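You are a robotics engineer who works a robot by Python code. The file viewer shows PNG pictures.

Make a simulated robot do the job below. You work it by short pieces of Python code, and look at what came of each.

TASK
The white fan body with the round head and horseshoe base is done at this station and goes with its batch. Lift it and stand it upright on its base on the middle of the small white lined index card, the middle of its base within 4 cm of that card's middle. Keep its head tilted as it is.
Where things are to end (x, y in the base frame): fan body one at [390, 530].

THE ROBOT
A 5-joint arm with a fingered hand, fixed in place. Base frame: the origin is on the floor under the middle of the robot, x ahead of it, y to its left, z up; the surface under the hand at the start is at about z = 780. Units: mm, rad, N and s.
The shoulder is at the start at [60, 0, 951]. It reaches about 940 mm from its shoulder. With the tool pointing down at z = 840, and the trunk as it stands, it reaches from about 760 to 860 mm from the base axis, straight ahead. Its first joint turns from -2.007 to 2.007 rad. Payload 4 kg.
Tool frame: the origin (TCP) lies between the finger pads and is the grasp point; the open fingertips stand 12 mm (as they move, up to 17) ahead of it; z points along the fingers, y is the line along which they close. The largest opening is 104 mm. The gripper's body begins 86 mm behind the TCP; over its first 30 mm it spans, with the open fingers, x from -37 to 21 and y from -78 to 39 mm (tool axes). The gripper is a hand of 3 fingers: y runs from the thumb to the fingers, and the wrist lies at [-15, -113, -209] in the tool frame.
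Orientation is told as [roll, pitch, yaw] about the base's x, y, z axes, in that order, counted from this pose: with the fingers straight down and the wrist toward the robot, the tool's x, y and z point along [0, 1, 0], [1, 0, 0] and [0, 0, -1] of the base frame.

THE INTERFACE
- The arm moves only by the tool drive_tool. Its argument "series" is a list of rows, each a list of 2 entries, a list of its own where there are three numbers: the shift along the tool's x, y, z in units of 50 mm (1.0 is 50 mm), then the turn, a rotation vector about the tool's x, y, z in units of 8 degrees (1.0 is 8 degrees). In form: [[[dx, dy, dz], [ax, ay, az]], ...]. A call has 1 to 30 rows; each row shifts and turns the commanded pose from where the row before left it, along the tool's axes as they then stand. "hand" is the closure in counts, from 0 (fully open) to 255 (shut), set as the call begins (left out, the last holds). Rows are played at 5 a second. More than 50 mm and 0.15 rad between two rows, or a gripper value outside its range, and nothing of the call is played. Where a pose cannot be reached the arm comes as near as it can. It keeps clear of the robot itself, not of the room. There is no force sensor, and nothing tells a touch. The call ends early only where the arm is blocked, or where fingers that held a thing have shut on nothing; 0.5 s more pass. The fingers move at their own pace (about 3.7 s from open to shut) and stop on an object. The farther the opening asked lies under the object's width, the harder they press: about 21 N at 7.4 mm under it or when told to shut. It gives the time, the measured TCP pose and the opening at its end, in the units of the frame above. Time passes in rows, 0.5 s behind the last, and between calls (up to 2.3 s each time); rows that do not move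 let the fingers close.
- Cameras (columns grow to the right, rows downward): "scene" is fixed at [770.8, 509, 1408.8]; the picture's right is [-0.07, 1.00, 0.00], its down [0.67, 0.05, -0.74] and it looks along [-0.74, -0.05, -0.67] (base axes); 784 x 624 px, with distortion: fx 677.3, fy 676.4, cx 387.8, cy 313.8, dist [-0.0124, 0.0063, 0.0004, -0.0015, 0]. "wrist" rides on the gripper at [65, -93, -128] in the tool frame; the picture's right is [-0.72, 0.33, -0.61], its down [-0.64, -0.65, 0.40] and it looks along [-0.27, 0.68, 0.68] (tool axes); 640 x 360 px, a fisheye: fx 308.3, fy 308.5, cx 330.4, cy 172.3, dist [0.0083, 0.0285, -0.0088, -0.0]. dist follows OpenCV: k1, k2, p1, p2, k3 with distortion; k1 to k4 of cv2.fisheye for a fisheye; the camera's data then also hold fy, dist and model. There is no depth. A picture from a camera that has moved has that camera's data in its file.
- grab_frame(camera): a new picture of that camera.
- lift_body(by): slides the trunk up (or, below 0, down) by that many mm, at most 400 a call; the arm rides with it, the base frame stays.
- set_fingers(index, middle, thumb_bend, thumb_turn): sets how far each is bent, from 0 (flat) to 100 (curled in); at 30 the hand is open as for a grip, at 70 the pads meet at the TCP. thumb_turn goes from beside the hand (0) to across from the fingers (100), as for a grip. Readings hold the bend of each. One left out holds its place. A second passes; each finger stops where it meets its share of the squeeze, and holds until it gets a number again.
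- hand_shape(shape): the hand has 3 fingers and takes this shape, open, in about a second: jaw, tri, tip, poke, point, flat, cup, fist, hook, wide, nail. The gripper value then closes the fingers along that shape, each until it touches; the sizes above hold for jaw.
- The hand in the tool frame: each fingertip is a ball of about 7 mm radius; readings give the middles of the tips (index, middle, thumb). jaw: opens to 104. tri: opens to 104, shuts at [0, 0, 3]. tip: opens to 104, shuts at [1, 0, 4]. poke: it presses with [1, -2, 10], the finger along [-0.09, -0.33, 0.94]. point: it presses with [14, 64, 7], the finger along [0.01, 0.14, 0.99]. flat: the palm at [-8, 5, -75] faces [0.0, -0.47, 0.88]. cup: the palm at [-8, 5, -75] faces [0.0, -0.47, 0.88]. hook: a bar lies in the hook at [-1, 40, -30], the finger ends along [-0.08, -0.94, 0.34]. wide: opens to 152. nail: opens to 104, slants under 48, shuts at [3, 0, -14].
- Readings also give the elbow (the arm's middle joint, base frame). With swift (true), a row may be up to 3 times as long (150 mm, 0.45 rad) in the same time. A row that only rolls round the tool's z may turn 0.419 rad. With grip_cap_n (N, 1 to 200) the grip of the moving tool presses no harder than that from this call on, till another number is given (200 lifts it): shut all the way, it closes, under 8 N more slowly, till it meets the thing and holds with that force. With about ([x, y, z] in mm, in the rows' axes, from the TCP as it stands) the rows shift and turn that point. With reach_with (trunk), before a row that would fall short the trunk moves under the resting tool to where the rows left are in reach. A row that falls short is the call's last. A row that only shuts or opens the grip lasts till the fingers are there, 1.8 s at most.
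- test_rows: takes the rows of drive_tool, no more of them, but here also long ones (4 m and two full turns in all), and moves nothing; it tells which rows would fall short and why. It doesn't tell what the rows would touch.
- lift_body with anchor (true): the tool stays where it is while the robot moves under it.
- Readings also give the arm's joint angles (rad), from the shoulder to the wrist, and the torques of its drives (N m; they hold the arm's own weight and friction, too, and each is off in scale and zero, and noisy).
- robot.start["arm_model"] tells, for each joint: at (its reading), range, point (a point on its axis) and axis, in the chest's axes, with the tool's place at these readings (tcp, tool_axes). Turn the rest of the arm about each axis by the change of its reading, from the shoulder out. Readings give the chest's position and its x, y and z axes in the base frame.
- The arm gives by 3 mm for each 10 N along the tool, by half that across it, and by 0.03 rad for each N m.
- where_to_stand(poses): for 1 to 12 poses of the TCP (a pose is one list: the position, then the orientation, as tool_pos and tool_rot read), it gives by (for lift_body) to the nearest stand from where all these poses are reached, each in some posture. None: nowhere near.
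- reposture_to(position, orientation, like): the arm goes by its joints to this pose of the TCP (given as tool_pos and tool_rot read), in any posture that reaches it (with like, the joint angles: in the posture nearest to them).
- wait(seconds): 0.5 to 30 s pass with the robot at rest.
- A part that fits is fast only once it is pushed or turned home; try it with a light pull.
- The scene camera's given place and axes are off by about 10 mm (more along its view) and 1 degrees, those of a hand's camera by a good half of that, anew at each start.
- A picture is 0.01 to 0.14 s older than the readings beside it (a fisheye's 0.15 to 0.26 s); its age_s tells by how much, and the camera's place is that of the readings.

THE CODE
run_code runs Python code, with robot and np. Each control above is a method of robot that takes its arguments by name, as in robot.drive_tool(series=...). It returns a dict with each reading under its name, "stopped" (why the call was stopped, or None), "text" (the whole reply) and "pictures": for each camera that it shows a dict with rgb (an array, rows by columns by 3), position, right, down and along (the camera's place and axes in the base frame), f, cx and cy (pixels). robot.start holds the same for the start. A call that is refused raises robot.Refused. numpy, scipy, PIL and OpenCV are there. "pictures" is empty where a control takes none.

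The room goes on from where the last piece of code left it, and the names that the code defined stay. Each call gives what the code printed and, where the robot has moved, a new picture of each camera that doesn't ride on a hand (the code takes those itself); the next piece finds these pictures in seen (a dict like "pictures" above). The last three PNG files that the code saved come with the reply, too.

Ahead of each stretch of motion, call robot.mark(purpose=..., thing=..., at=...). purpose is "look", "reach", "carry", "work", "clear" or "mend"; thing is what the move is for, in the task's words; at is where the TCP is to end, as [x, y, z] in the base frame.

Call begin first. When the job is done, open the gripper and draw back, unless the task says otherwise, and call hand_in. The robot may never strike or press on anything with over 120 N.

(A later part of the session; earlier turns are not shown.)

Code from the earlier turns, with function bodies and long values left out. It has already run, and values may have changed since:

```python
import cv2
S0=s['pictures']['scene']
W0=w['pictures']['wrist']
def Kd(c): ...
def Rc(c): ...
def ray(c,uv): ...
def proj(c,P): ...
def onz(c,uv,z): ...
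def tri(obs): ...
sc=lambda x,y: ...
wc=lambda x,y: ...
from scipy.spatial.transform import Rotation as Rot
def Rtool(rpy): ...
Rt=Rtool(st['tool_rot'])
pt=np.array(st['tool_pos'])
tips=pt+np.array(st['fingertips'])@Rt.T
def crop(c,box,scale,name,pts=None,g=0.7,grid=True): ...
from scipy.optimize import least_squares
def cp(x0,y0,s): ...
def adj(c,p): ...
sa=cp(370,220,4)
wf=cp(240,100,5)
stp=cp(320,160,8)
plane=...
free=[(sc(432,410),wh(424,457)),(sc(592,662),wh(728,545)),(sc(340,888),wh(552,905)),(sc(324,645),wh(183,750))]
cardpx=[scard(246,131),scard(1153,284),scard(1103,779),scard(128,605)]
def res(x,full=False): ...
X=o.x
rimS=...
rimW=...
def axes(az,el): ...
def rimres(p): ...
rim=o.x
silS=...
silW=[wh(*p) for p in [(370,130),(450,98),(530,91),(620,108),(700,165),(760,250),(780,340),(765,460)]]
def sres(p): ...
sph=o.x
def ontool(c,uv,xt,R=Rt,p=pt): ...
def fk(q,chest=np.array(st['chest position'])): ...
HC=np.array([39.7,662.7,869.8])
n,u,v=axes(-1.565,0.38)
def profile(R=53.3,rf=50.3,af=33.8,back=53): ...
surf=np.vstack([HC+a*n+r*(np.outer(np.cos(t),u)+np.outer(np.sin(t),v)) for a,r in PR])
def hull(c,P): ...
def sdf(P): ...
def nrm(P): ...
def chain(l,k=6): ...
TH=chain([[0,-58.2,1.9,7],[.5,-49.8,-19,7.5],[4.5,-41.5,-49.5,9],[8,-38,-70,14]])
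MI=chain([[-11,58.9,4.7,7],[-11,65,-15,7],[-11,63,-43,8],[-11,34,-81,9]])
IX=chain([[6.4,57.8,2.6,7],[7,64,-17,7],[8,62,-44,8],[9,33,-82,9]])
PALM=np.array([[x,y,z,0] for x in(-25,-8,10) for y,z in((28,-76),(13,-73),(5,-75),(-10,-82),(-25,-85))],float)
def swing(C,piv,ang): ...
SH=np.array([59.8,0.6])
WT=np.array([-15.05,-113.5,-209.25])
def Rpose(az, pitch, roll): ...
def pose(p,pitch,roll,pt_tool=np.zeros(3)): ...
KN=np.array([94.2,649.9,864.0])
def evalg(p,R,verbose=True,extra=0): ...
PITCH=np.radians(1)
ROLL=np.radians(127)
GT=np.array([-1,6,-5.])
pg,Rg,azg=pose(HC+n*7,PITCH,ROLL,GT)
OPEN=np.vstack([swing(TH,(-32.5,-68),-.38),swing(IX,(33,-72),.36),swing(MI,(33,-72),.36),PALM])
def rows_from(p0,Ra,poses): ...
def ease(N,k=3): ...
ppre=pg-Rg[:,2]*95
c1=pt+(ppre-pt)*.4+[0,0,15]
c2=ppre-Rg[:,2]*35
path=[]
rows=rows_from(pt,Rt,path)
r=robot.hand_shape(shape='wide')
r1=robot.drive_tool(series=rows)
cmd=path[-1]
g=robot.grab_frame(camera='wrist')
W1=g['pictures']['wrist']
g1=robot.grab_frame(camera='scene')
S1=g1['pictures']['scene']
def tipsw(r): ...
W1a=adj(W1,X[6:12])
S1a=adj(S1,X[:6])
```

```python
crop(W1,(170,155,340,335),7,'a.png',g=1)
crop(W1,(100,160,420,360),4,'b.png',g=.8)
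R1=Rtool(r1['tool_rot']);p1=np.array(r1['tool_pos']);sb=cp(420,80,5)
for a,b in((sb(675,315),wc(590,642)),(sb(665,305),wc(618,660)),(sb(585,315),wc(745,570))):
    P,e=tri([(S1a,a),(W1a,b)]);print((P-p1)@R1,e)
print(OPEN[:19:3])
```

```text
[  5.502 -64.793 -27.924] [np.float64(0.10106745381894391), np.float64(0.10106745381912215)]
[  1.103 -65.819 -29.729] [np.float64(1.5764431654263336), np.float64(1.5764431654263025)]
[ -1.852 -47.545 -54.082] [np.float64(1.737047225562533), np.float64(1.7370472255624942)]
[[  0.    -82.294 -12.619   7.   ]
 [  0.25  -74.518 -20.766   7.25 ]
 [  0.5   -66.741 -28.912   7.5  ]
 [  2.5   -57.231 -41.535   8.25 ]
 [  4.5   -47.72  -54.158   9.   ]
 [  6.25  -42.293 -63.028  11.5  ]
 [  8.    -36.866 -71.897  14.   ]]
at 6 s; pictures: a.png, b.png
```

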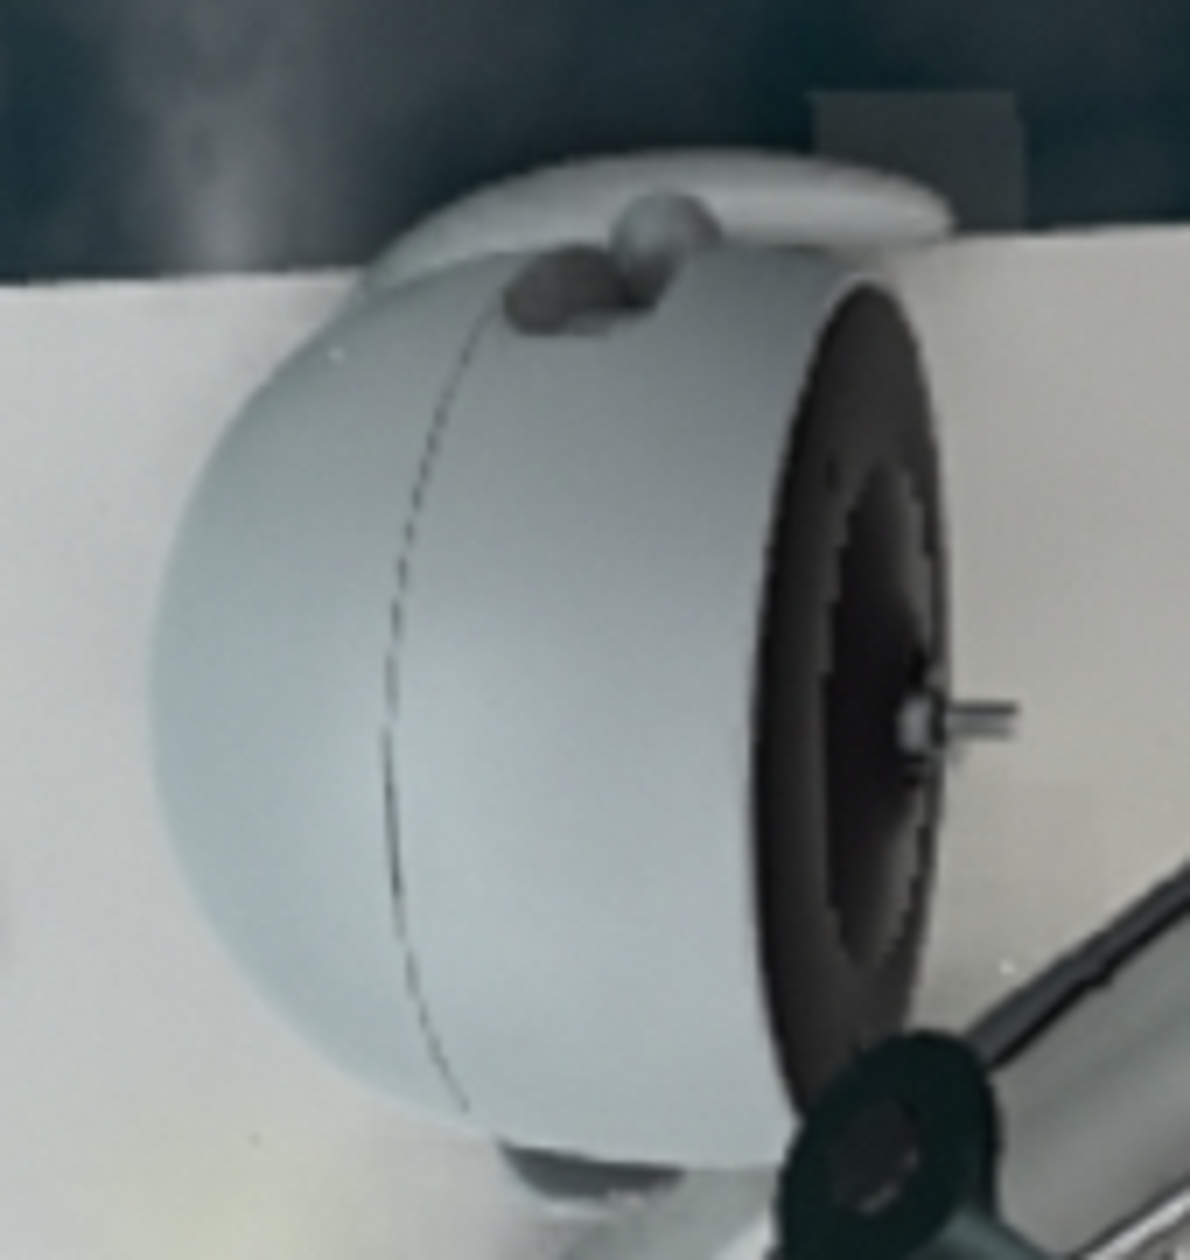

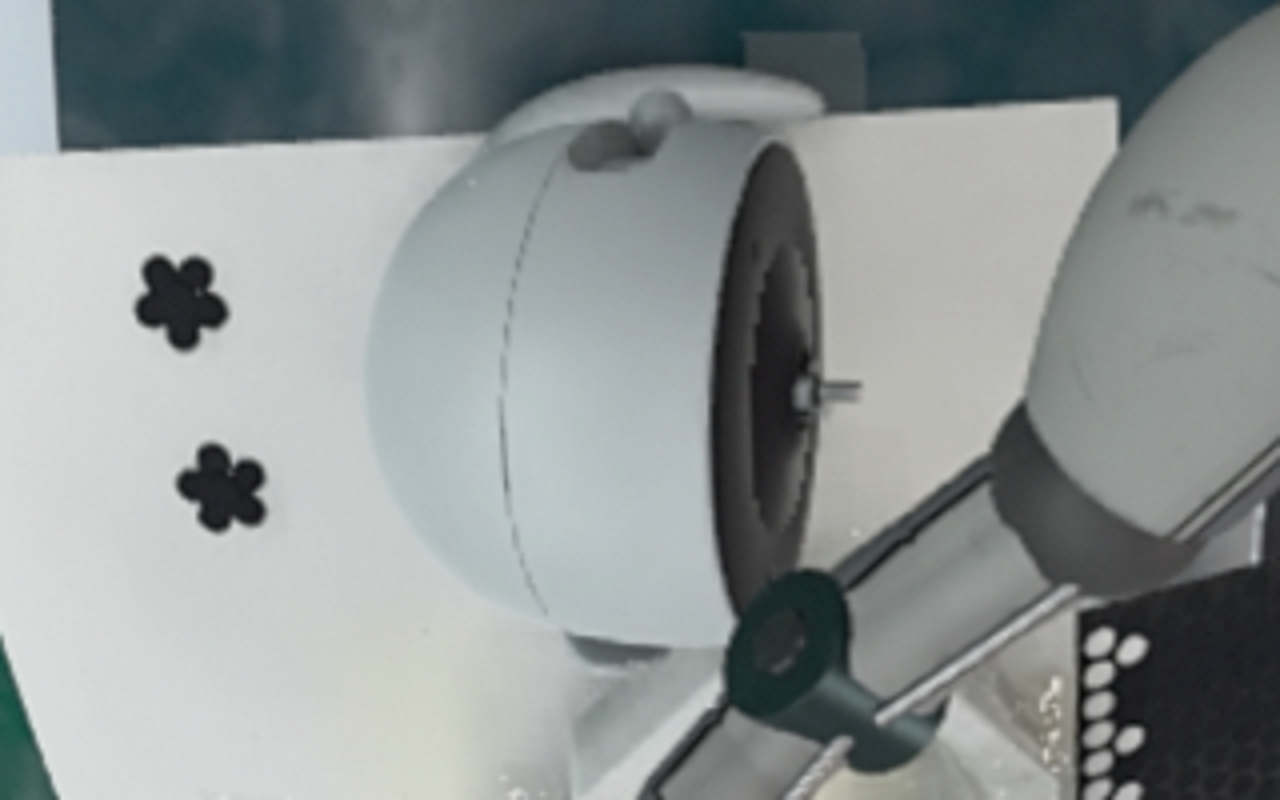

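```python
wa=cp(170,155,7);w4=cp(100,160,4)
PL=[{0:a,1:b} for a,b in plane]
PL[0][2]=w4(1117,97);PL[3][2]=w4(860,33);PL[4][2]=w4(741,32);PL[5][2]=w4(60,151)
PL+=[{0:sa(1009,243),2:w4(182,301)},{0:sa(970,146),2:w4(224,488)}]
FR=[{0:a,1:b} for a,b in free];FR[0][2]=wa(1015,720);FR[1][2]=wa(664,240);FR[2][2]=wa(935,220)
rimW1=[wa(*p) for p in [(870,283),(825,325),(790,430),(762,590),(751,760),(757,930),(780,1070),(910,340),(935,470),(948,620),(942,840),(925,980)]]
silW1=[wa(*p) for p in [(400,282),(330,325),(240,415),(180,525),(150,680),(175,860),(240,970),(330,1060),(420,1115)]]
tips1=tipsw(r1)
def res2(x,full=False):
    cams=[adj(S0,x[:6]),adj(W0,x[6:12]+x[13:19]),adj(W1,x[6:12]+x[19:25])];z=x[12];S=cams[0];Wn=adj(W0,x[6:12]);Wn1=adj(W1,x[6:12])
    sg=np.array([.7]*3+[.003]*3)
    r=[x[:3]/[8,8,14],x[3:6]/.016,x[6:9]/[4,4,7],x[9:12]/.009,[(z-780)/4],x[13:19]/sg,x[19:25]/sg]
    r.append((proj(S,np.vstack([tips[[1,2]],tips1[[0,2]]]))-[stp(1035,605),stp(222,322),sb(350,860),sb(710,260)]).ravel()/1.2)
    r.append(((proj(Wn,tips)-[wf(502,290),wf(587,368),wf(195,1105)])/np.array([[2.5],[2.5],[4]])).ravel())
    r.append((proj(Wn1,tips1[:2])-[wc(732,252),wc(764,285)]).ravel()/2.5)
    Ps=[]
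    for o in PL:
        P=np.average([onz(cams[k],uv,z)[0] for k,uv in o.items()],axis=0,weights=[[.5,1,1.5][k] for k in o]);Ps.append(P)
        r.append(np.concatenate([(proj(cams[k],P)[0]-uv)/.5 for k,uv in o.items()]))
    for o in FR:
        P,_=tri([(cams[k],uv) for k,uv in o.items()]);Ps.append(P)
        r.append(np.concatenate([(proj(cams[k],P)[0]-uv)/1 for k,uv in o.items()]))
    C=onz(S,cardpx,z); L=[np.linalg.norm(C[i]-C[i-1]) for i in range(4)]
    r.append([(L[0]-L[2])/.5,(L[1]-L[3])/.5,(np.linalg.norm(C[0]-C[2])-np.linalg.norm(C[1]-C[3]))/.7])
    if full: return r,C,L,cams,np.array(Ps)
    return np.concatenate(r)
xs=[5]*3+[.01]*3
o=least_squares(res2,np.r_[X,np.zeros(12)],x_scale=np.r_[xs,xs,5,xs,xs]);X2=o.x;print(X2,o.cost)
r,C,L,cams,Ps=res2(X2,True);print(C.mean(0),L);print(Ps);CARD=C.mean(0);ZT=X2[12]
for q in r[7:]: print(np.round(q,1))
def rimres2(p,obs):
    n,u,v=axes(p[3],p[4]);r=[];t=np.linspace(0,2*np.pi,1500)
    for c,px in obs:
        q=proj(c,p[:3]+p[5]*(np.outer(np.cos(t),u)+np.outer(np.sin(t),v)))
        r+=[cv2.pointPolygonTest(q.astype(np.float32),(float(a),float(b)),True) for a,b in px]
    return np.array(r)
o=least_squares(rimres2,rim,diff_step=1e-4,args=(list(zip(cams,(rimS,rimW,rimW1))),));rim2=o.x;print(rim2,np.abs(o.fun).max())
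o=least_squares(lambda p:np.concatenate([np.linalg.norm(np.cross(p[:3]-c['position'],ray(c,px)),axis=1)-p[3] for c,px in zip(cams,(silS[1:-2],silW[1:-1],silW1))]),sph);sph2=o.x;print(sph2,np.round(o.fun,1))
```

```text
[  8.515  11.775 -14.347   0.019   0.013  -0.007   3.951   1.244  -6.636
   0.008   0.002  -0.011 782.201  -0.488   0.532   0.151   0.001   0.002
  -0.001   0.104  -0.263  -0.155   0.001   0.     -0.   ] 22.572892993118398
[383.093 535.15  782.201] [np.float64(76.37104442623966), np.float64(126.73295053470258), np.float64(75.6872655793884), np.float64(126.63265839401683)]
[[ 79.195 512.162 782.201]
 [  7.825 507.915 782.201]
 [  8.284 452.481 782.201]
 [ 99.51  590.673 782.201]
 [100.33  623.724 782.201]
 [ 73.06  816.922 782.201]
 [353.301 603.524 782.201]
 [413.328 467.236 782.201]
 [ 30.196 784.309 782.201]
 [-25.625 779.618 782.201]
 [ 37.696 616.936 890.066]
 [ 89.43  651.434 860.468]
 [ 80.823 604.595 785.218]
 [ -8.195 604.094 786.221]]
[-0.6  0.4 -0.1  0.  -0.4 -0.3  0.1  1.2]
[ 0.7  0.6  0.3  0.7  0.4 -0.2]
[ 0.6 -1.3 -0.1 -0.8]
[-0.2  0.2 -0.2 -0.4  0.1 -0. ]
[ 0.3 -0.6  0.5  0.4]
[-0.3 -0.6  0.6 -0. ]
[0.7 0.7 0.  0.2 0.1 0.5]
[ 0.5 -0.4  1.3  0.1  0.5  0.7]
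[-1.  -0.4 -0.  -0.4  0.1 -0.5]
[ 1.4 -0.7  0.2  0.6]
[-0.7  1.  -0.3 -0.3]
[-0.4  0.9 -0.2  0.6]
[-0.3  0.6 -0.1  0.4]
[ 0.4 -0.9 -0.9  0.6 -0.6 -1.6]
[ 0.3  0.  -0.8 -0.4  0.4 -1.3]
[ 0.1 -0.2 -0.3  0.1 -0.2 -0.5]
[ 0.2 -0.2 -0.   0.3]
[1.4 0.2 0.8]
[ 36.15  631.861 880.803  -1.559   0.384  49.461] 1.3465324920543686
[ 34.999 662.157 867.37   54.272] [ 0.3 -0.5 -1.  -0.2  0.7  1.   1.7 -0.  -1.4  0.2 -0.1  0.5 -0.   0.6
  0.4 -0.1 -0.3 -0.6 -0.9 -0.9  0.1 -0.1  0.1  0.4]
at 6 s; pictures: none, as the robot has not moved
```

```python
HC=np.array([35.5,662.5,867.9]);n,u,v=axes(-1.56,.382);KN=Ps[11]
PR=profile(54,50.7,33.3,54)
poly=np.vstack([PR,[[33.3,29],[43,6],[52,2],[52,0]]]);polyc=np.vstack([poly,(poly*[1,-1])[::-1]]).astype(np.float32)
t=np.linspace(0,2*np.pi,90)
surf=np.vstack([HC+a*n+r*(np.outer(np.cos(t),u)+np.outer(np.sin(t),v)) for a,r in PR])
GT=np.array([-1,6,-4.])
pg,Rg,azg=pose(HC+n*6,PITCH,ROLL,GT);print(pg);evalg(pg,Rg)
# the measured TCP sits a little off the commanded one
off=p1-cmd[0];print(off)
path2=[]
for s in ease(10,2):
    P=(1-s)**2*p1+2*s*(1-s)*(pg-Rg[:,2]*48)+s*s*pg
    p,R,az=pose(P,PITCH,ROLL);path2.append((p,R))
    Pw=p+OPEN[:,:3]@R.T;print(np.round(p),round((sdf(Pw)-OPEN[:,3]).min(),1))
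robot.mark(purpose='reach',thing='white fan body',at=pg.round().tolist())
r2=robot.drive_tool(series=rows_from(p1,cmd[1],path2));cmd=path2[-1];print(r2['text'])
print('cmd',cmd[0],np.degrees(Rot.from_matrix(cmd[1].T@Rtool(r2['tool_rot'])).as_rotvec()))
def look(r,box,surf_=None,scale=5):
    Wn=adj(robot.grab_frame(camera='wrist')['pictures']['wrist'],X2[6:12]);Sn=adj(robot.grab_frame(camera='scene')['pictures']['scene'],X2[:6])
    crop(Wn,(0,0,640,360),2,'a.png',None if surf_ is None else hull(Wn,surf_)[::3])
    crop(Sn,box,scale,'b.png',proj(Sn,tipsw(r)),g=.9)
    return Wn,Sn
W2,S2=look(r2,(440,120,640,320),surf)
```

```text
[ 30.333 661.975 870.642]
  ang 10 6 idx [np.int64(7), np.int64(0), np.int64(0)] tipy [-64.  66.  67.] knob 13.1 palm 13.4 ax [ 6. 10. 21.] tipw [ 77. 636. 831.] [-10. 691. 910.]
[-1.466 -0.379  1.228]
[ 77. 628. 945.] 64.3
[ 72. 631. 939.] 57.5
[ 66. 635. 929.] 47.7
[ 60. 640. 919.] 38.6
[ 54. 644. 909.] 30.4
[ 48. 649. 899.] 23.7
[ 42. 653. 890.] 19.4
[ 36. 658. 880.] 16.4
[ 32. 660. 874.] 12.5
[ 30. 662. 871.] 9.8
time_s: 8.3
tool_pos: [30.6, 662.9, 869.4]
tool_rot: [0.016, 0.657, -0.621]
width: 151.9
shape: wide
bend: [14.0, 16.0, 0.0, 100.0]
fingertips: [[6.1, 83.0, -15.7], [-11.4, 83.1, -13.3], [0.0, -84.3, -14.9]]
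joint angles: [-1.587, 0.813, 0.0, 1.011, 0.0, 1.302, 2.218]
joint torques: [-0.75, -20.97, -0.61, -6.82, 0.22, -0.19, 0.05]
elbow: [56.9, 271.0, 1155.2]
joints allow a turn about the tool's z of: [0.0, 0.0]
trunk travel left (down, up): [-464.0, 526.0]
chest position: [-0.2, 0.7, 951.5]
chest axes: [[1.0, 0.0, 0.0], [0.0, 1.0, -0.0002], [0.0, 0.0002, 1.0]]
cmd [ 30.333 661.975 870.642] [ 0.049 -0.037  0.071]
at 8 s; pictures: scene, a.png, b.png
```

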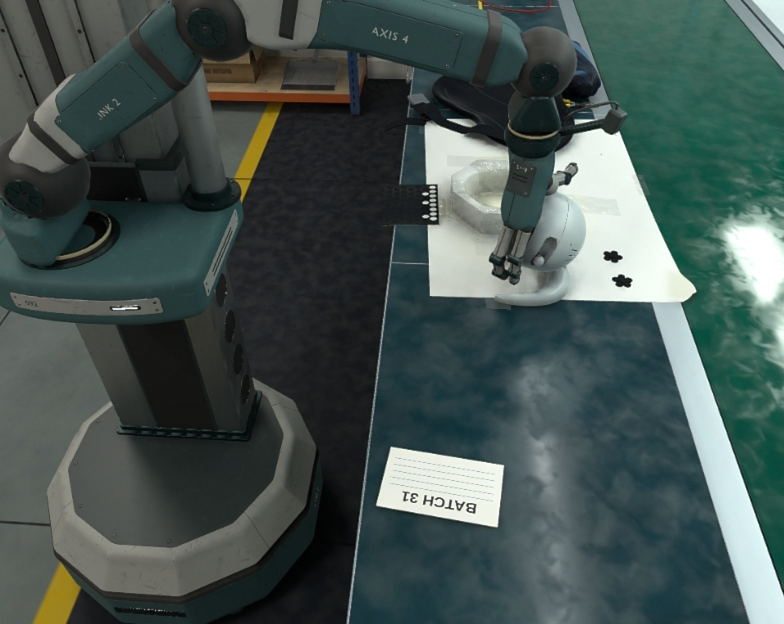

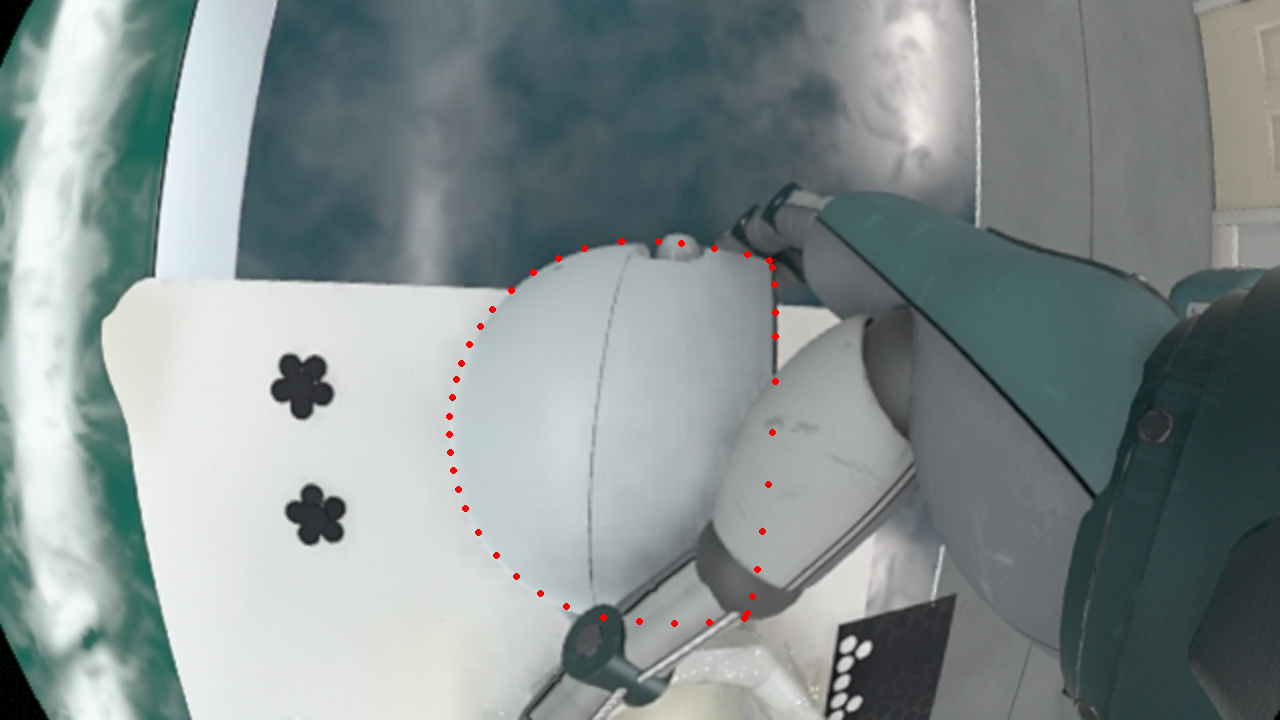

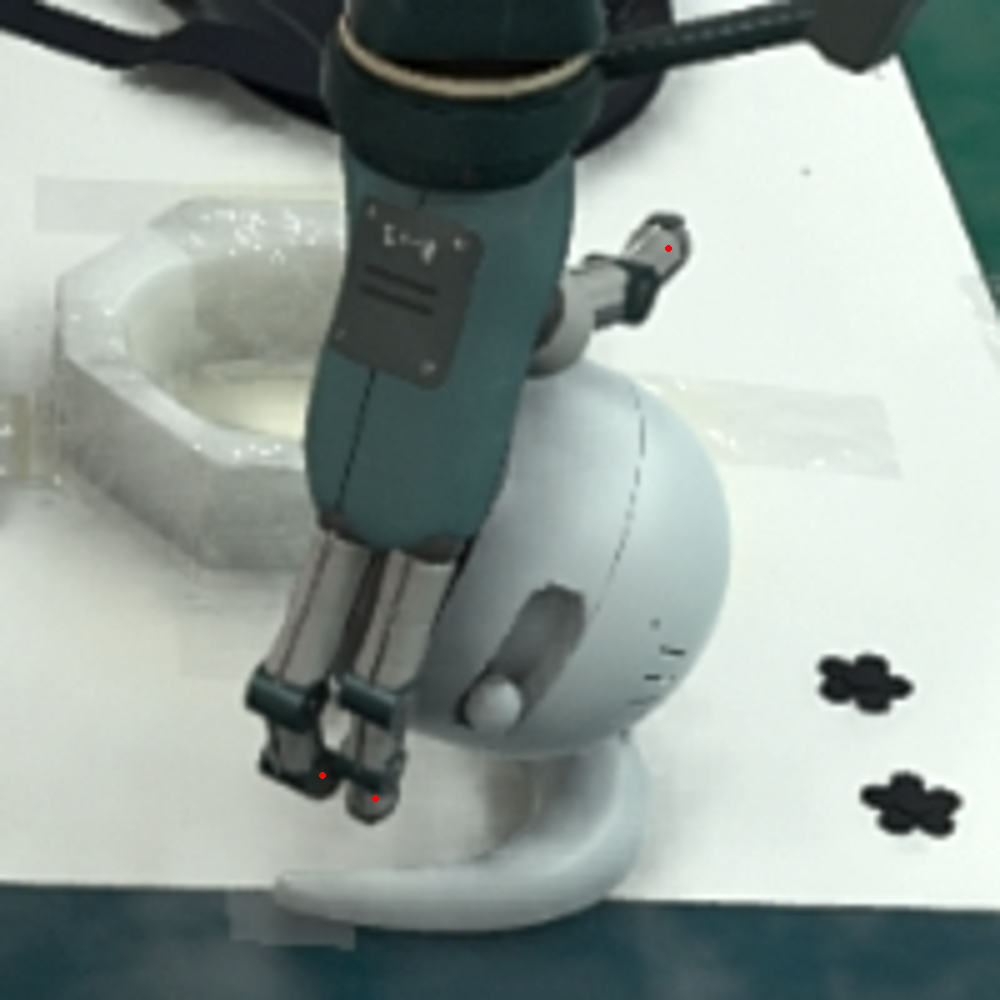

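```python
Z=[[0,0,0],[0,0,0]]
r3=robot.drive_tool(series=[Z]*2,hand=255,grip_cap_n=7);print(r3['text'])
W3,S3=look(r3,(440,120,640,320),surf)
```

```text
time_s: 11.1
tool_pos: [30.4, 662.1, 870.4]
tool_rot: [0.019, 0.657, -0.62]
width: 111.5
shape: wide
bend: [27.0, 28.0, 33.0, 97.0]
fingertips: [[5.8, 65.4, -2.4], [-11.3, 63.9, 2.0], [0.0, -61.1, 1.2]]
joint angles: [-1.587, 0.812, 0.0, 1.011, 0.0, 1.3, 2.217]
joint torques: [-0.48, -18.08, -0.77, -4.99, 0.19, 0.22, 0.08]
elbow: [54.9, 272.9, 1158.6]
joints allow a turn about the tool's z of: [0.0, 0.0]
trunk travel left (down, up): [-464.0, 526.0]
chest position: [-0.3, 0.6, 951.5]
chest axes: [[1.0, 0.0, 0.0001], [0.0, 1.0, 0.0], [-0.0001, 0.0, 1.0]]
at 11 s; pictures: scene, a.png, b.png
```

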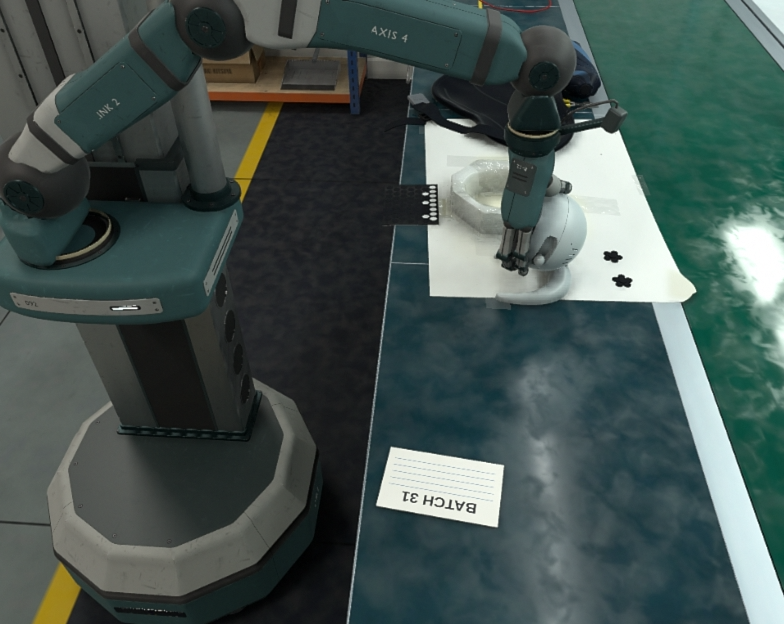

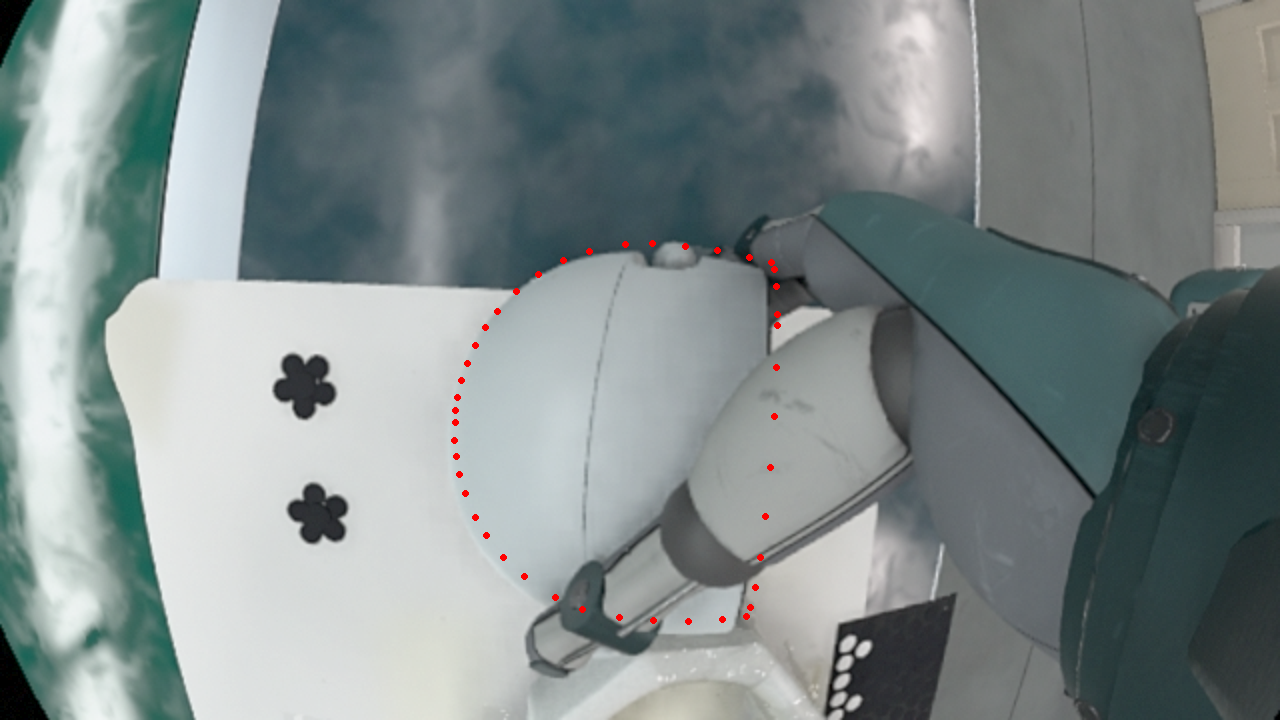

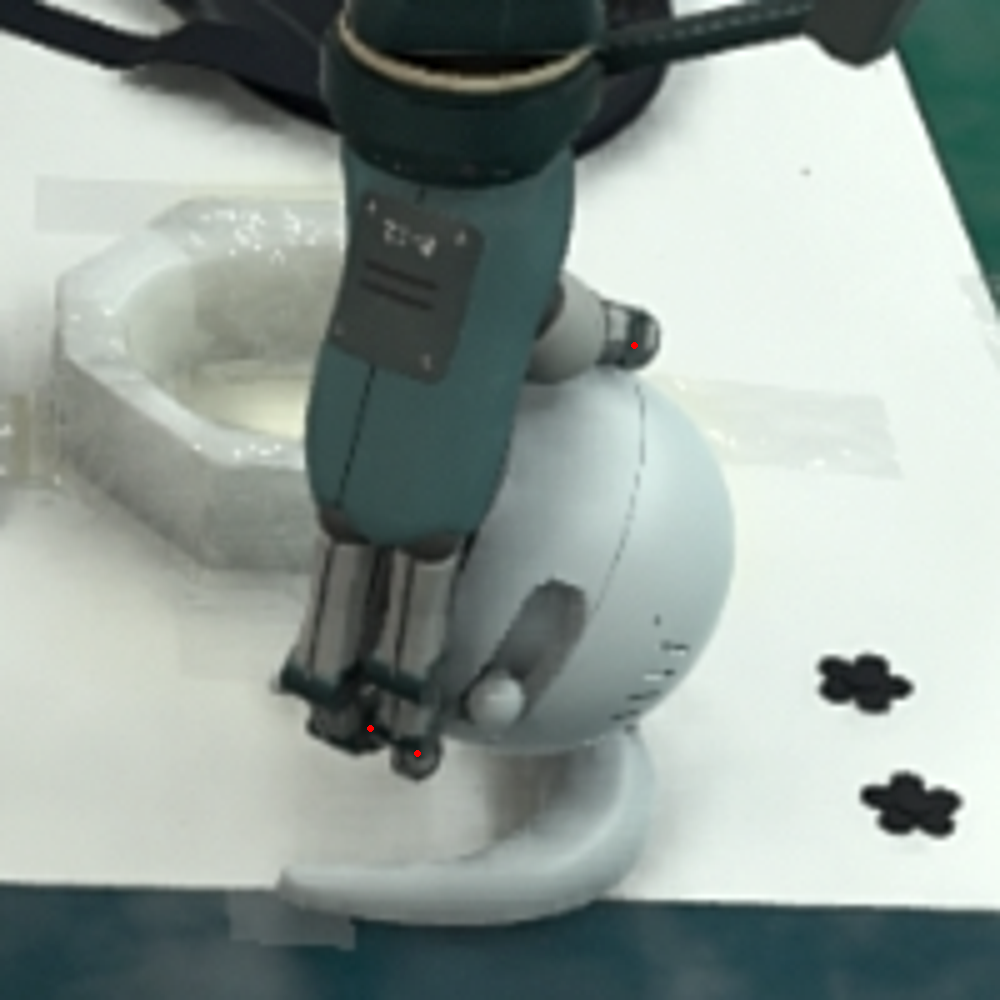

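```python
BC=np.array([35.,651.])
rb=BC-SH;rc=CARD[:2]-SH
dpsi=np.arctan2(rc[1],rc[0])-np.arctan2(rb[1],rb[0])
p3=np.array(r3['tool_pos']);R3=Rtool(r3['tool_rot'])
BT=Rg.T@(np.r_[BC,ZT]-pg)
pe,Re,aze=pose(np.r_[CARD[:2],ZT],PITCH,ROLL,BT);print(pe,np.degrees(dpsi))
robot.mark(purpose='carry',thing='white fan body',at=pe.round().tolist())
path3=[]
for s in ease(7,2):
    P=pg+np.array([12*s**3,-2*s**3,42*s]);path3.append(pose(P,PITCH,ROLL)[:2])
r4=robot.drive_tool(series=[Z]*2+rows_from(*cmd,path3),hand=255,grip_cap_n=18);cmd=path3[-1];print(r4['text'])
def moved(r): 
    R=Rtool(r['tool_rot']);return np.array(r['tool_pos'])+(surf-p3)@R3@R.T
W4,S4=look(r4,(440,110,640,310),moved(r4))
```

```text
[385.238 546.881 870.642] -33.3489605005489
time_s: 13.4
tool_pos: [43.2, 660.0, 912.2]
tool_rot: [0.016, 0.655, -0.632]
width: 105.0
shape: wide
bend: [29.0, 27.0, 35.0, 97.0]
fingertips: [[6.1, 64.3, -2.2], [-11.3, 63.9, 2.0], [-0.7, -54.8, 2.8]]
joint angles: [-1.567, 0.785, 0.0, 0.939, 0.0, 1.401, 2.208]
joint torques: [-0.55, -22.26, -0.55, -8.23, 0.19, -0.28, 0.01]
elbow: [59.3, 268.6, 1166.6]
joints allow a turn about the tool's z of: [0.0, 0.0]
trunk travel left (down, up): [-464.0, 526.0]
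chest position: [-0.2, 1.0, 951.5]
chest axes: [[1.0, 0.0, 0.0001], [0.0, 1.0, -0.0006], [-0.0001, 0.0006, 1.0]]
at 13 s; pictures: scene, a.png, b.png
```

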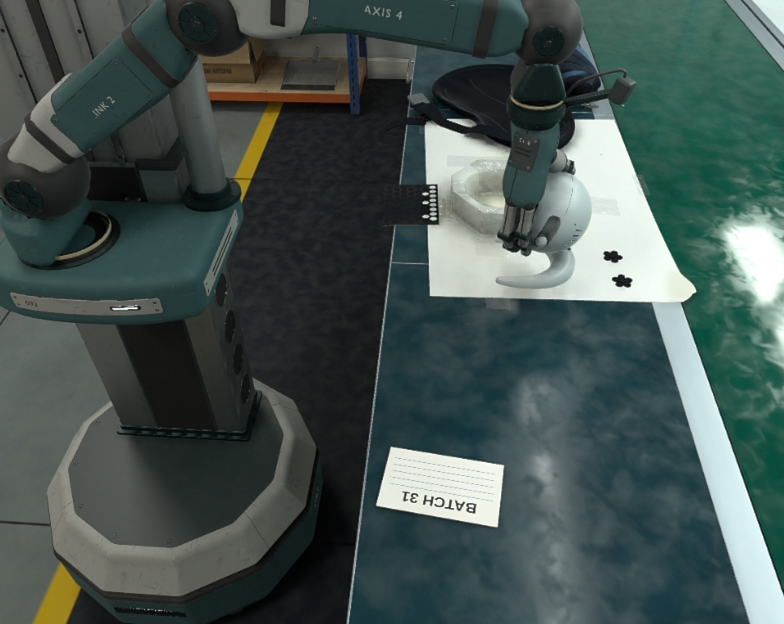

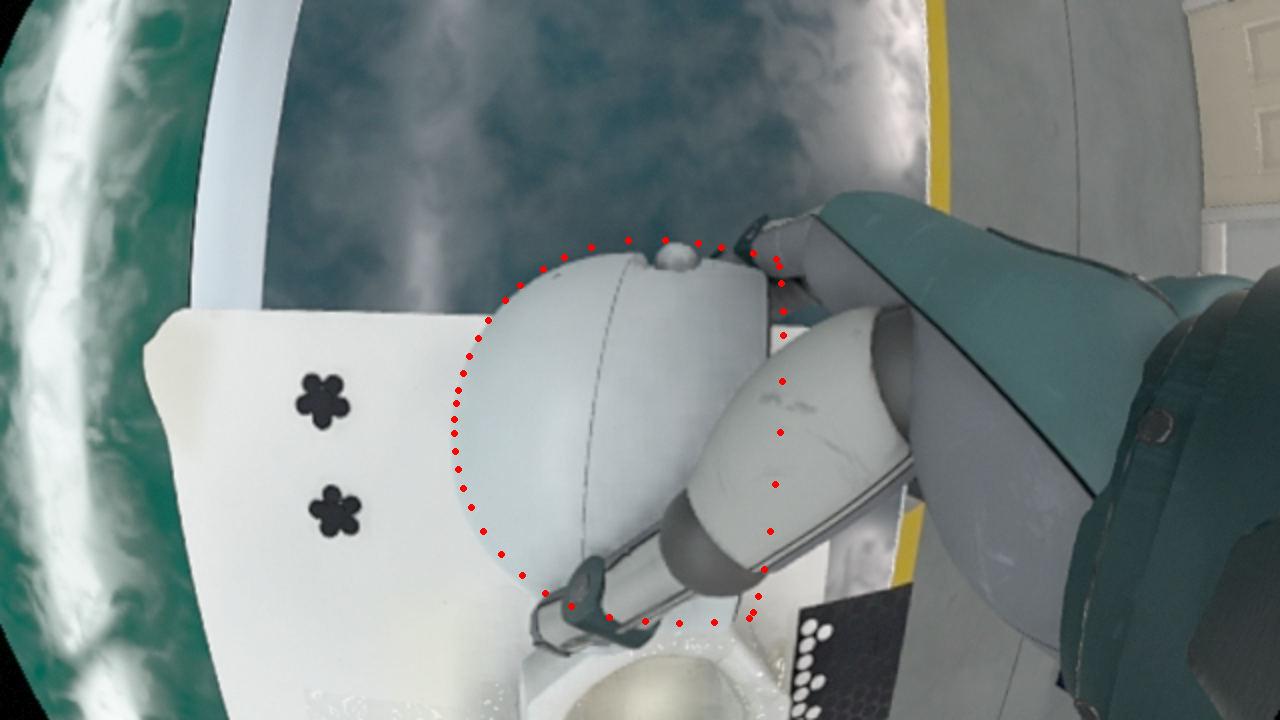

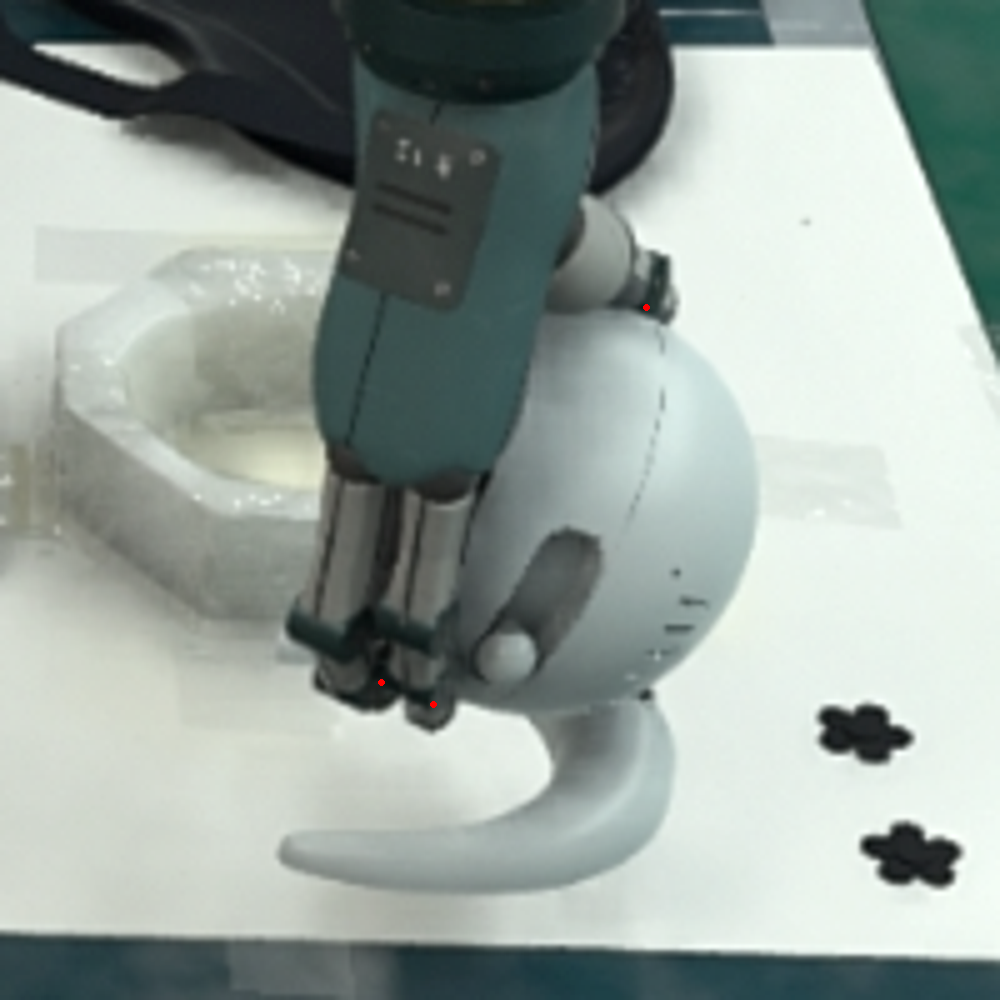

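```python
BT=Rg.T@(np.r_[BC+[-3,1.5],ZT]-pg)
pe,Re,aze=pose(np.r_[CARD[:2]+[1,0],ZT],PITCH,ROLL,BT)
a0=cmd[0];a3=pe+[0,0,20];a1=a0+(a3-a0)*.33;a1[2]=a0[2]+12;a2=a0+(a3-a0)*.88;a2[2]=a0[2]+10
path4=[pose((1-s)**3*a0+3*s*(1-s)**2*a1+3*s*s*(1-s)*a2+s**3*a3,PITCH,ROLL)[:2] for s in ease(22,3)]
rows=rows_from(*cmd,path4);tt=robot.test_rows(series=rows)['text'];print(tt,np.linalg.norm(np.array(rows),axis=2).max(0))
assert 'every row is in reach' in tt
robot.mark(purpose='carry',thing='white fan body',at=pe.round().tolist())
r5=robot.drive_tool(series=rows);cmd=path4[-1];print(r5['text'],cmd[0])
W5,S5=look(r5,(350,300,570,550),moved(r5))
```

```text
every row is in reach
fingertips at the last pose, as now bent (base frame): [[413.0, 498.0, 853.0], [396.0, 494.0, 849.0], [372.0, 587.0, 921.0]] [0.465 0.266]
time_s: 18.2
tool_pos: [389.3, 542.8, 889.5]
tool_rot: [0.017, 0.655, -1.208]
width: 104.2
shape: wide
bend: [29.0, 28.0, 35.0, 97.0]
fingertips: [[6.8, 64.2, -0.2], [-11.7, 62.6, 2.7], [1.5, -56.7, 1.4]]
joint angles: [-0.997, 0.698, 0.0, 1.154, 0.0, 1.272, 2.218]
joint torques: [-0.81, -21.34, -0.52, -8.11, 0.18, -0.31, 0.06]
elbow: [192.0, 206.0, 1186.9]
joints allow a turn about the tool's z of: [0.0, 0.0]
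trunk travel left (down, up): [-464.0, 526.0]
chest position: [-0.1, 0.8, 951.5]
chest axes: [[1.0, 0.0, -0.0001], [0.0, 1.0, -0.0004], [0.0001, 0.0004, 1.0]] [387.971 543.954 890.642]
at 18 s; pictures: scene, a.png, b.png
```

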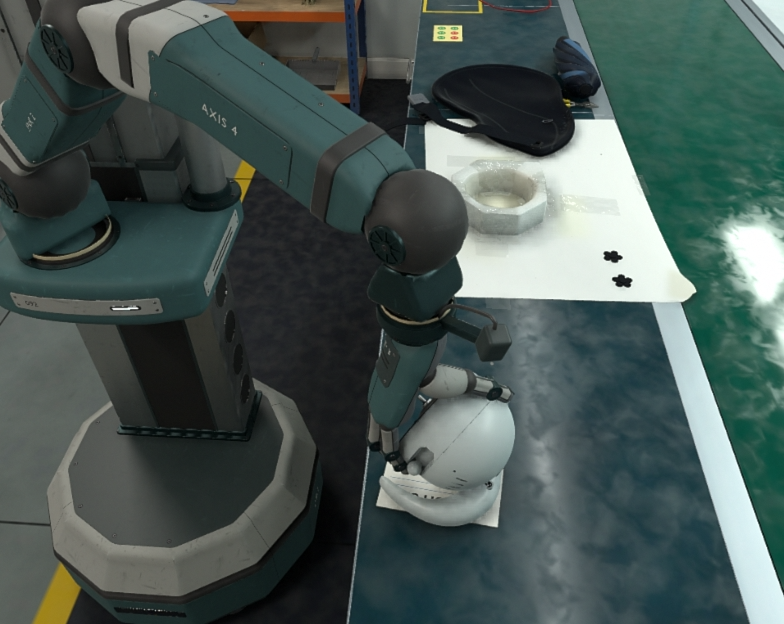

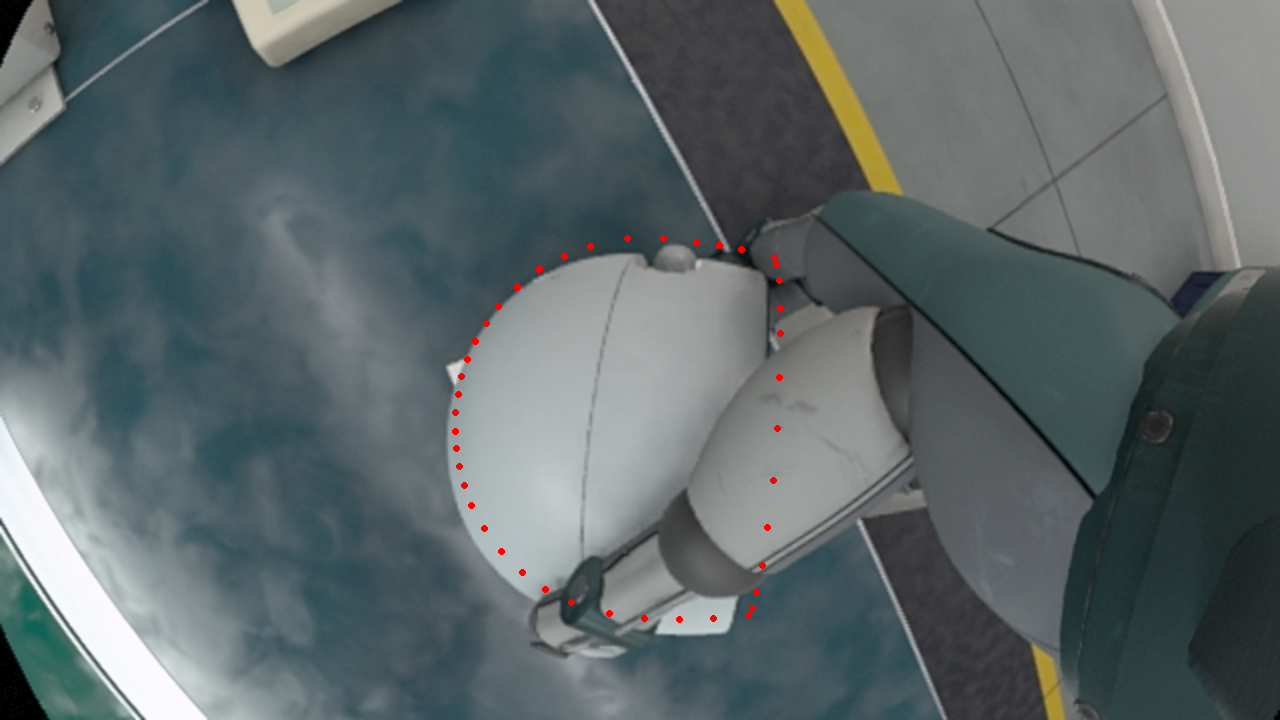

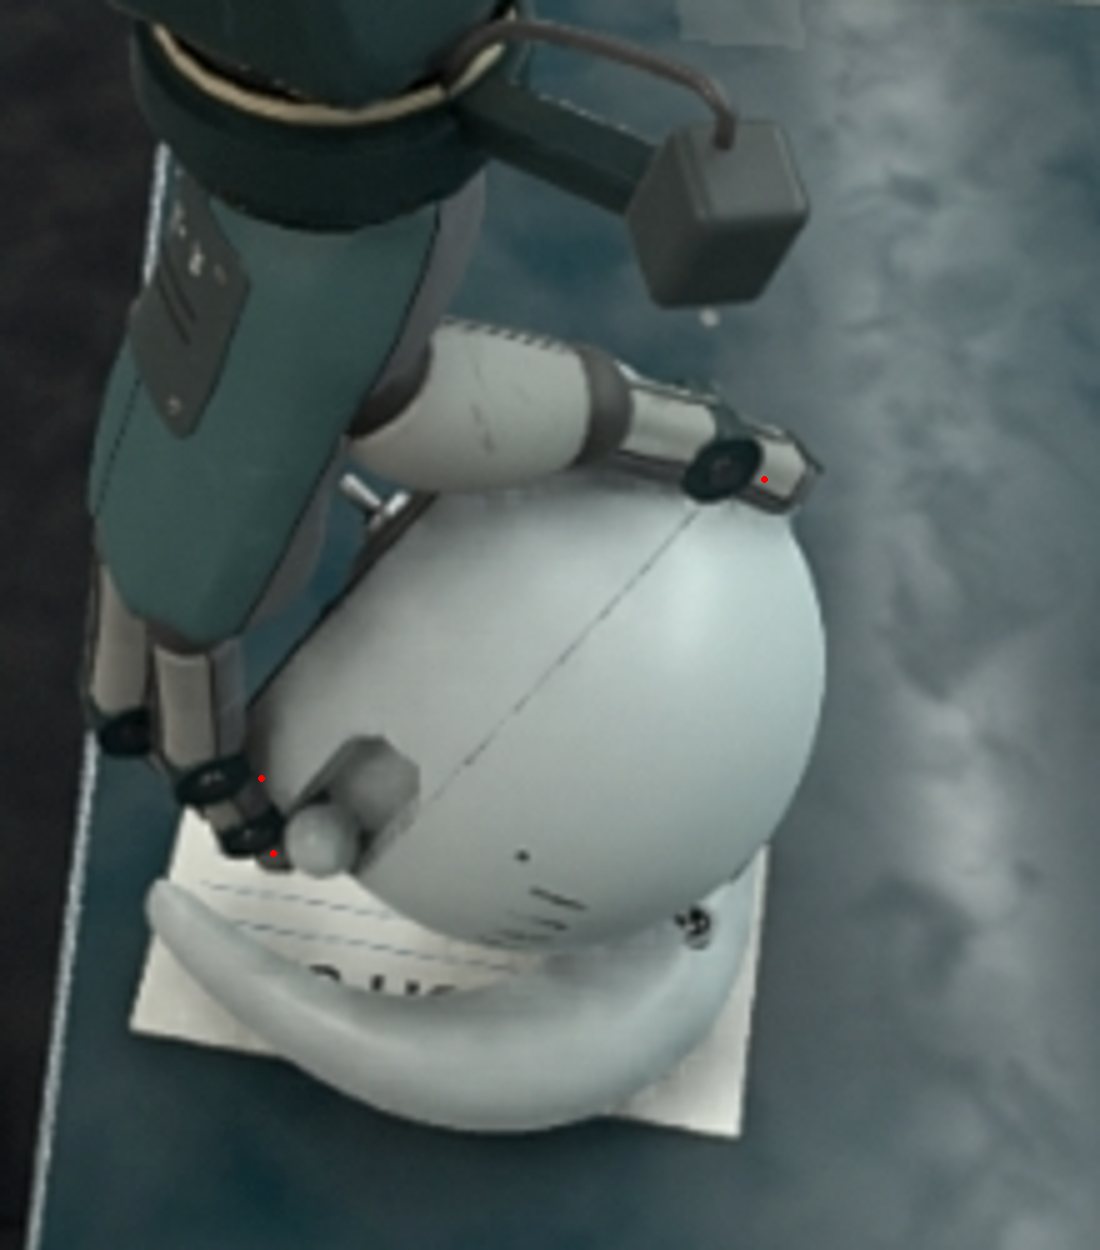

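```python
s5=cp(350,300,5)
base0=onz(cams[0],[sc(*p) for p in [(335,905),(430,930),(540,940),(640,930),(730,895),(770,830)]],ZT+3)
o=least_squares(lambda p:np.linalg.norm(base0[1:,:2]-[35.8,p[0]],axis=1)-p[1],[650,58]);print(base0,o.x,o.fun)
F0=np.vstack([Ps[10:14],HC,base0])
def mv(r,P): return np.array(r['tool_pos'])+(P-p3)@R3@Rtool(r['tool_rot']).T
F5=mv(r5,F0);print(F5[:5])
silS5=[s5(*p) for p in [(800,545),(826,660),(812,765),(765,850),(690,900),(600,940),(500,945)]]
silW5=[wc(*p) for p in [(600,255),(540,272),(490,320),(455,390),(447,460),(465,530),(510,588)]]
o=least_squares(lambda p:np.concatenate([np.linalg.norm(np.cross(p[:3]-c['position'],ray(c,px)),axis=1)-p[3] for c,px in((S5,silS5),(W5,silW5))]+[[(p[3]-54.2)*2]]),np.r_[F5[4],54]);print(o.x,o.fun)
print('knob',tri([(S5,s5(322,838)),(W5,wc(675,260))]))
crop(S5,(350,350,550,550),5,'b.png',proj(S5,F5),g=.9)
```

```text
[[ 87.146 603.07  785.201]
 [ 94.329 624.314 785.201]
 [ 96.128 649.015 785.201]
 [ 91.273 671.934 785.201]
 [ 77.899 693.614 785.201]
 [ 54.287 705.376 785.201]] [646.789  61.674] [ 1.022 -1.305 -0.769  1.293 -0.241]
[[370.384 501.199 909.282]
 [432.543 501.21  879.636]
 [399.383 466.788 804.495]
 [324.979 515.662 805.437]
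 [393.766 540.303 887.003]]
[391.492 545.239 888.65   54.286] [ 0.266  0.548  1.273  1.466 -0.843 -0.406 -0.191  0.153  1.303 -0.29
 -1.113 -0.932 -0.452 -0.438  0.172]
knob (array([430.804, 507.244, 881.893]), [np.float64(0.010374767060149549), np.float64(0.010374767060198032)])
at 18 s; pictures: b.png
```

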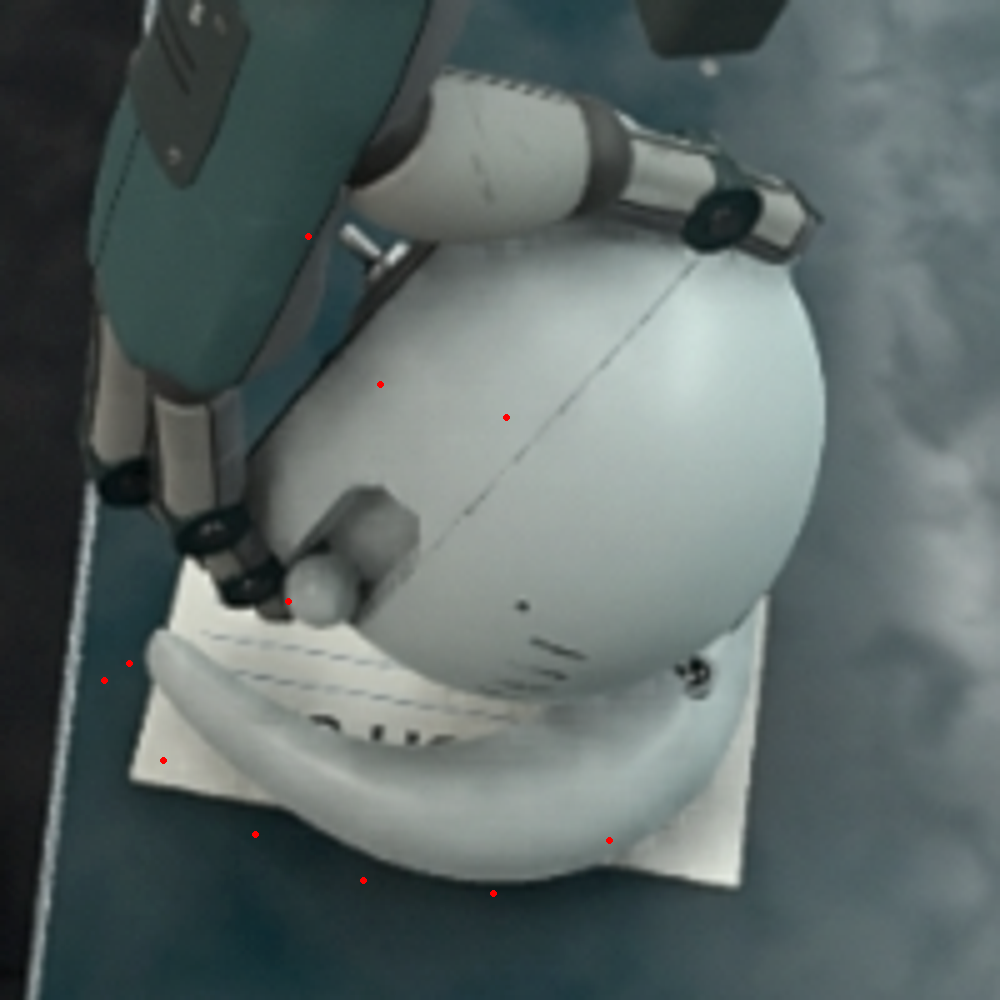

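```python
path5=[(cmd[0]+[0,0,-20.5*s],cmd[1]) for s in (.15,.38,.6,.77,.89,.96,1)]
robot.mark(purpose='carry',thing='white fan body',at=path5[-1][0].round().tolist())
r6=robot.drive_tool(series=rows_from(*cmd,path5));cmd=path5[-1];print(r6['text'],cmd[0])
W6,S6=look(r6,(350,350,550,550),moved(r6))
```

```text
time_s: 19.9
tool_pos: [389.5, 544.0, 872.2]
tool_rot: [0.017, 0.658, -1.209]
width: 104.6
shape: wide
bend: [30.0, 28.0, 35.0, 97.0]
fingertips: [[6.2, 62.7, -1.0], [-11.7, 62.6, 2.7], [-0.2, -57.5, 2.1]]
joint angles: [-0.997, 0.71, 0.0, 1.182, 0.0, 1.23, 2.218]
joint torques: [-1.21, -16.91, -0.66, -4.85, 0.2, 0.1, 0.01]
elbow: [196.2, 209.6, 1185.0]
joints allow a turn about the tool's z of: [0.0, 0.0]
trunk travel left (down, up): [-464.0, 526.0]
chest position: [-0.3, 0.4, 951.6]
chest axes: [[1.0, 0.0, 0.0002], [0.0, 1.0, 0.0001], [-0.0002, -0.0001, 1.0]] [387.971 543.954 870.142]
at 20 s; pictures: scene, a.png, b.png
```

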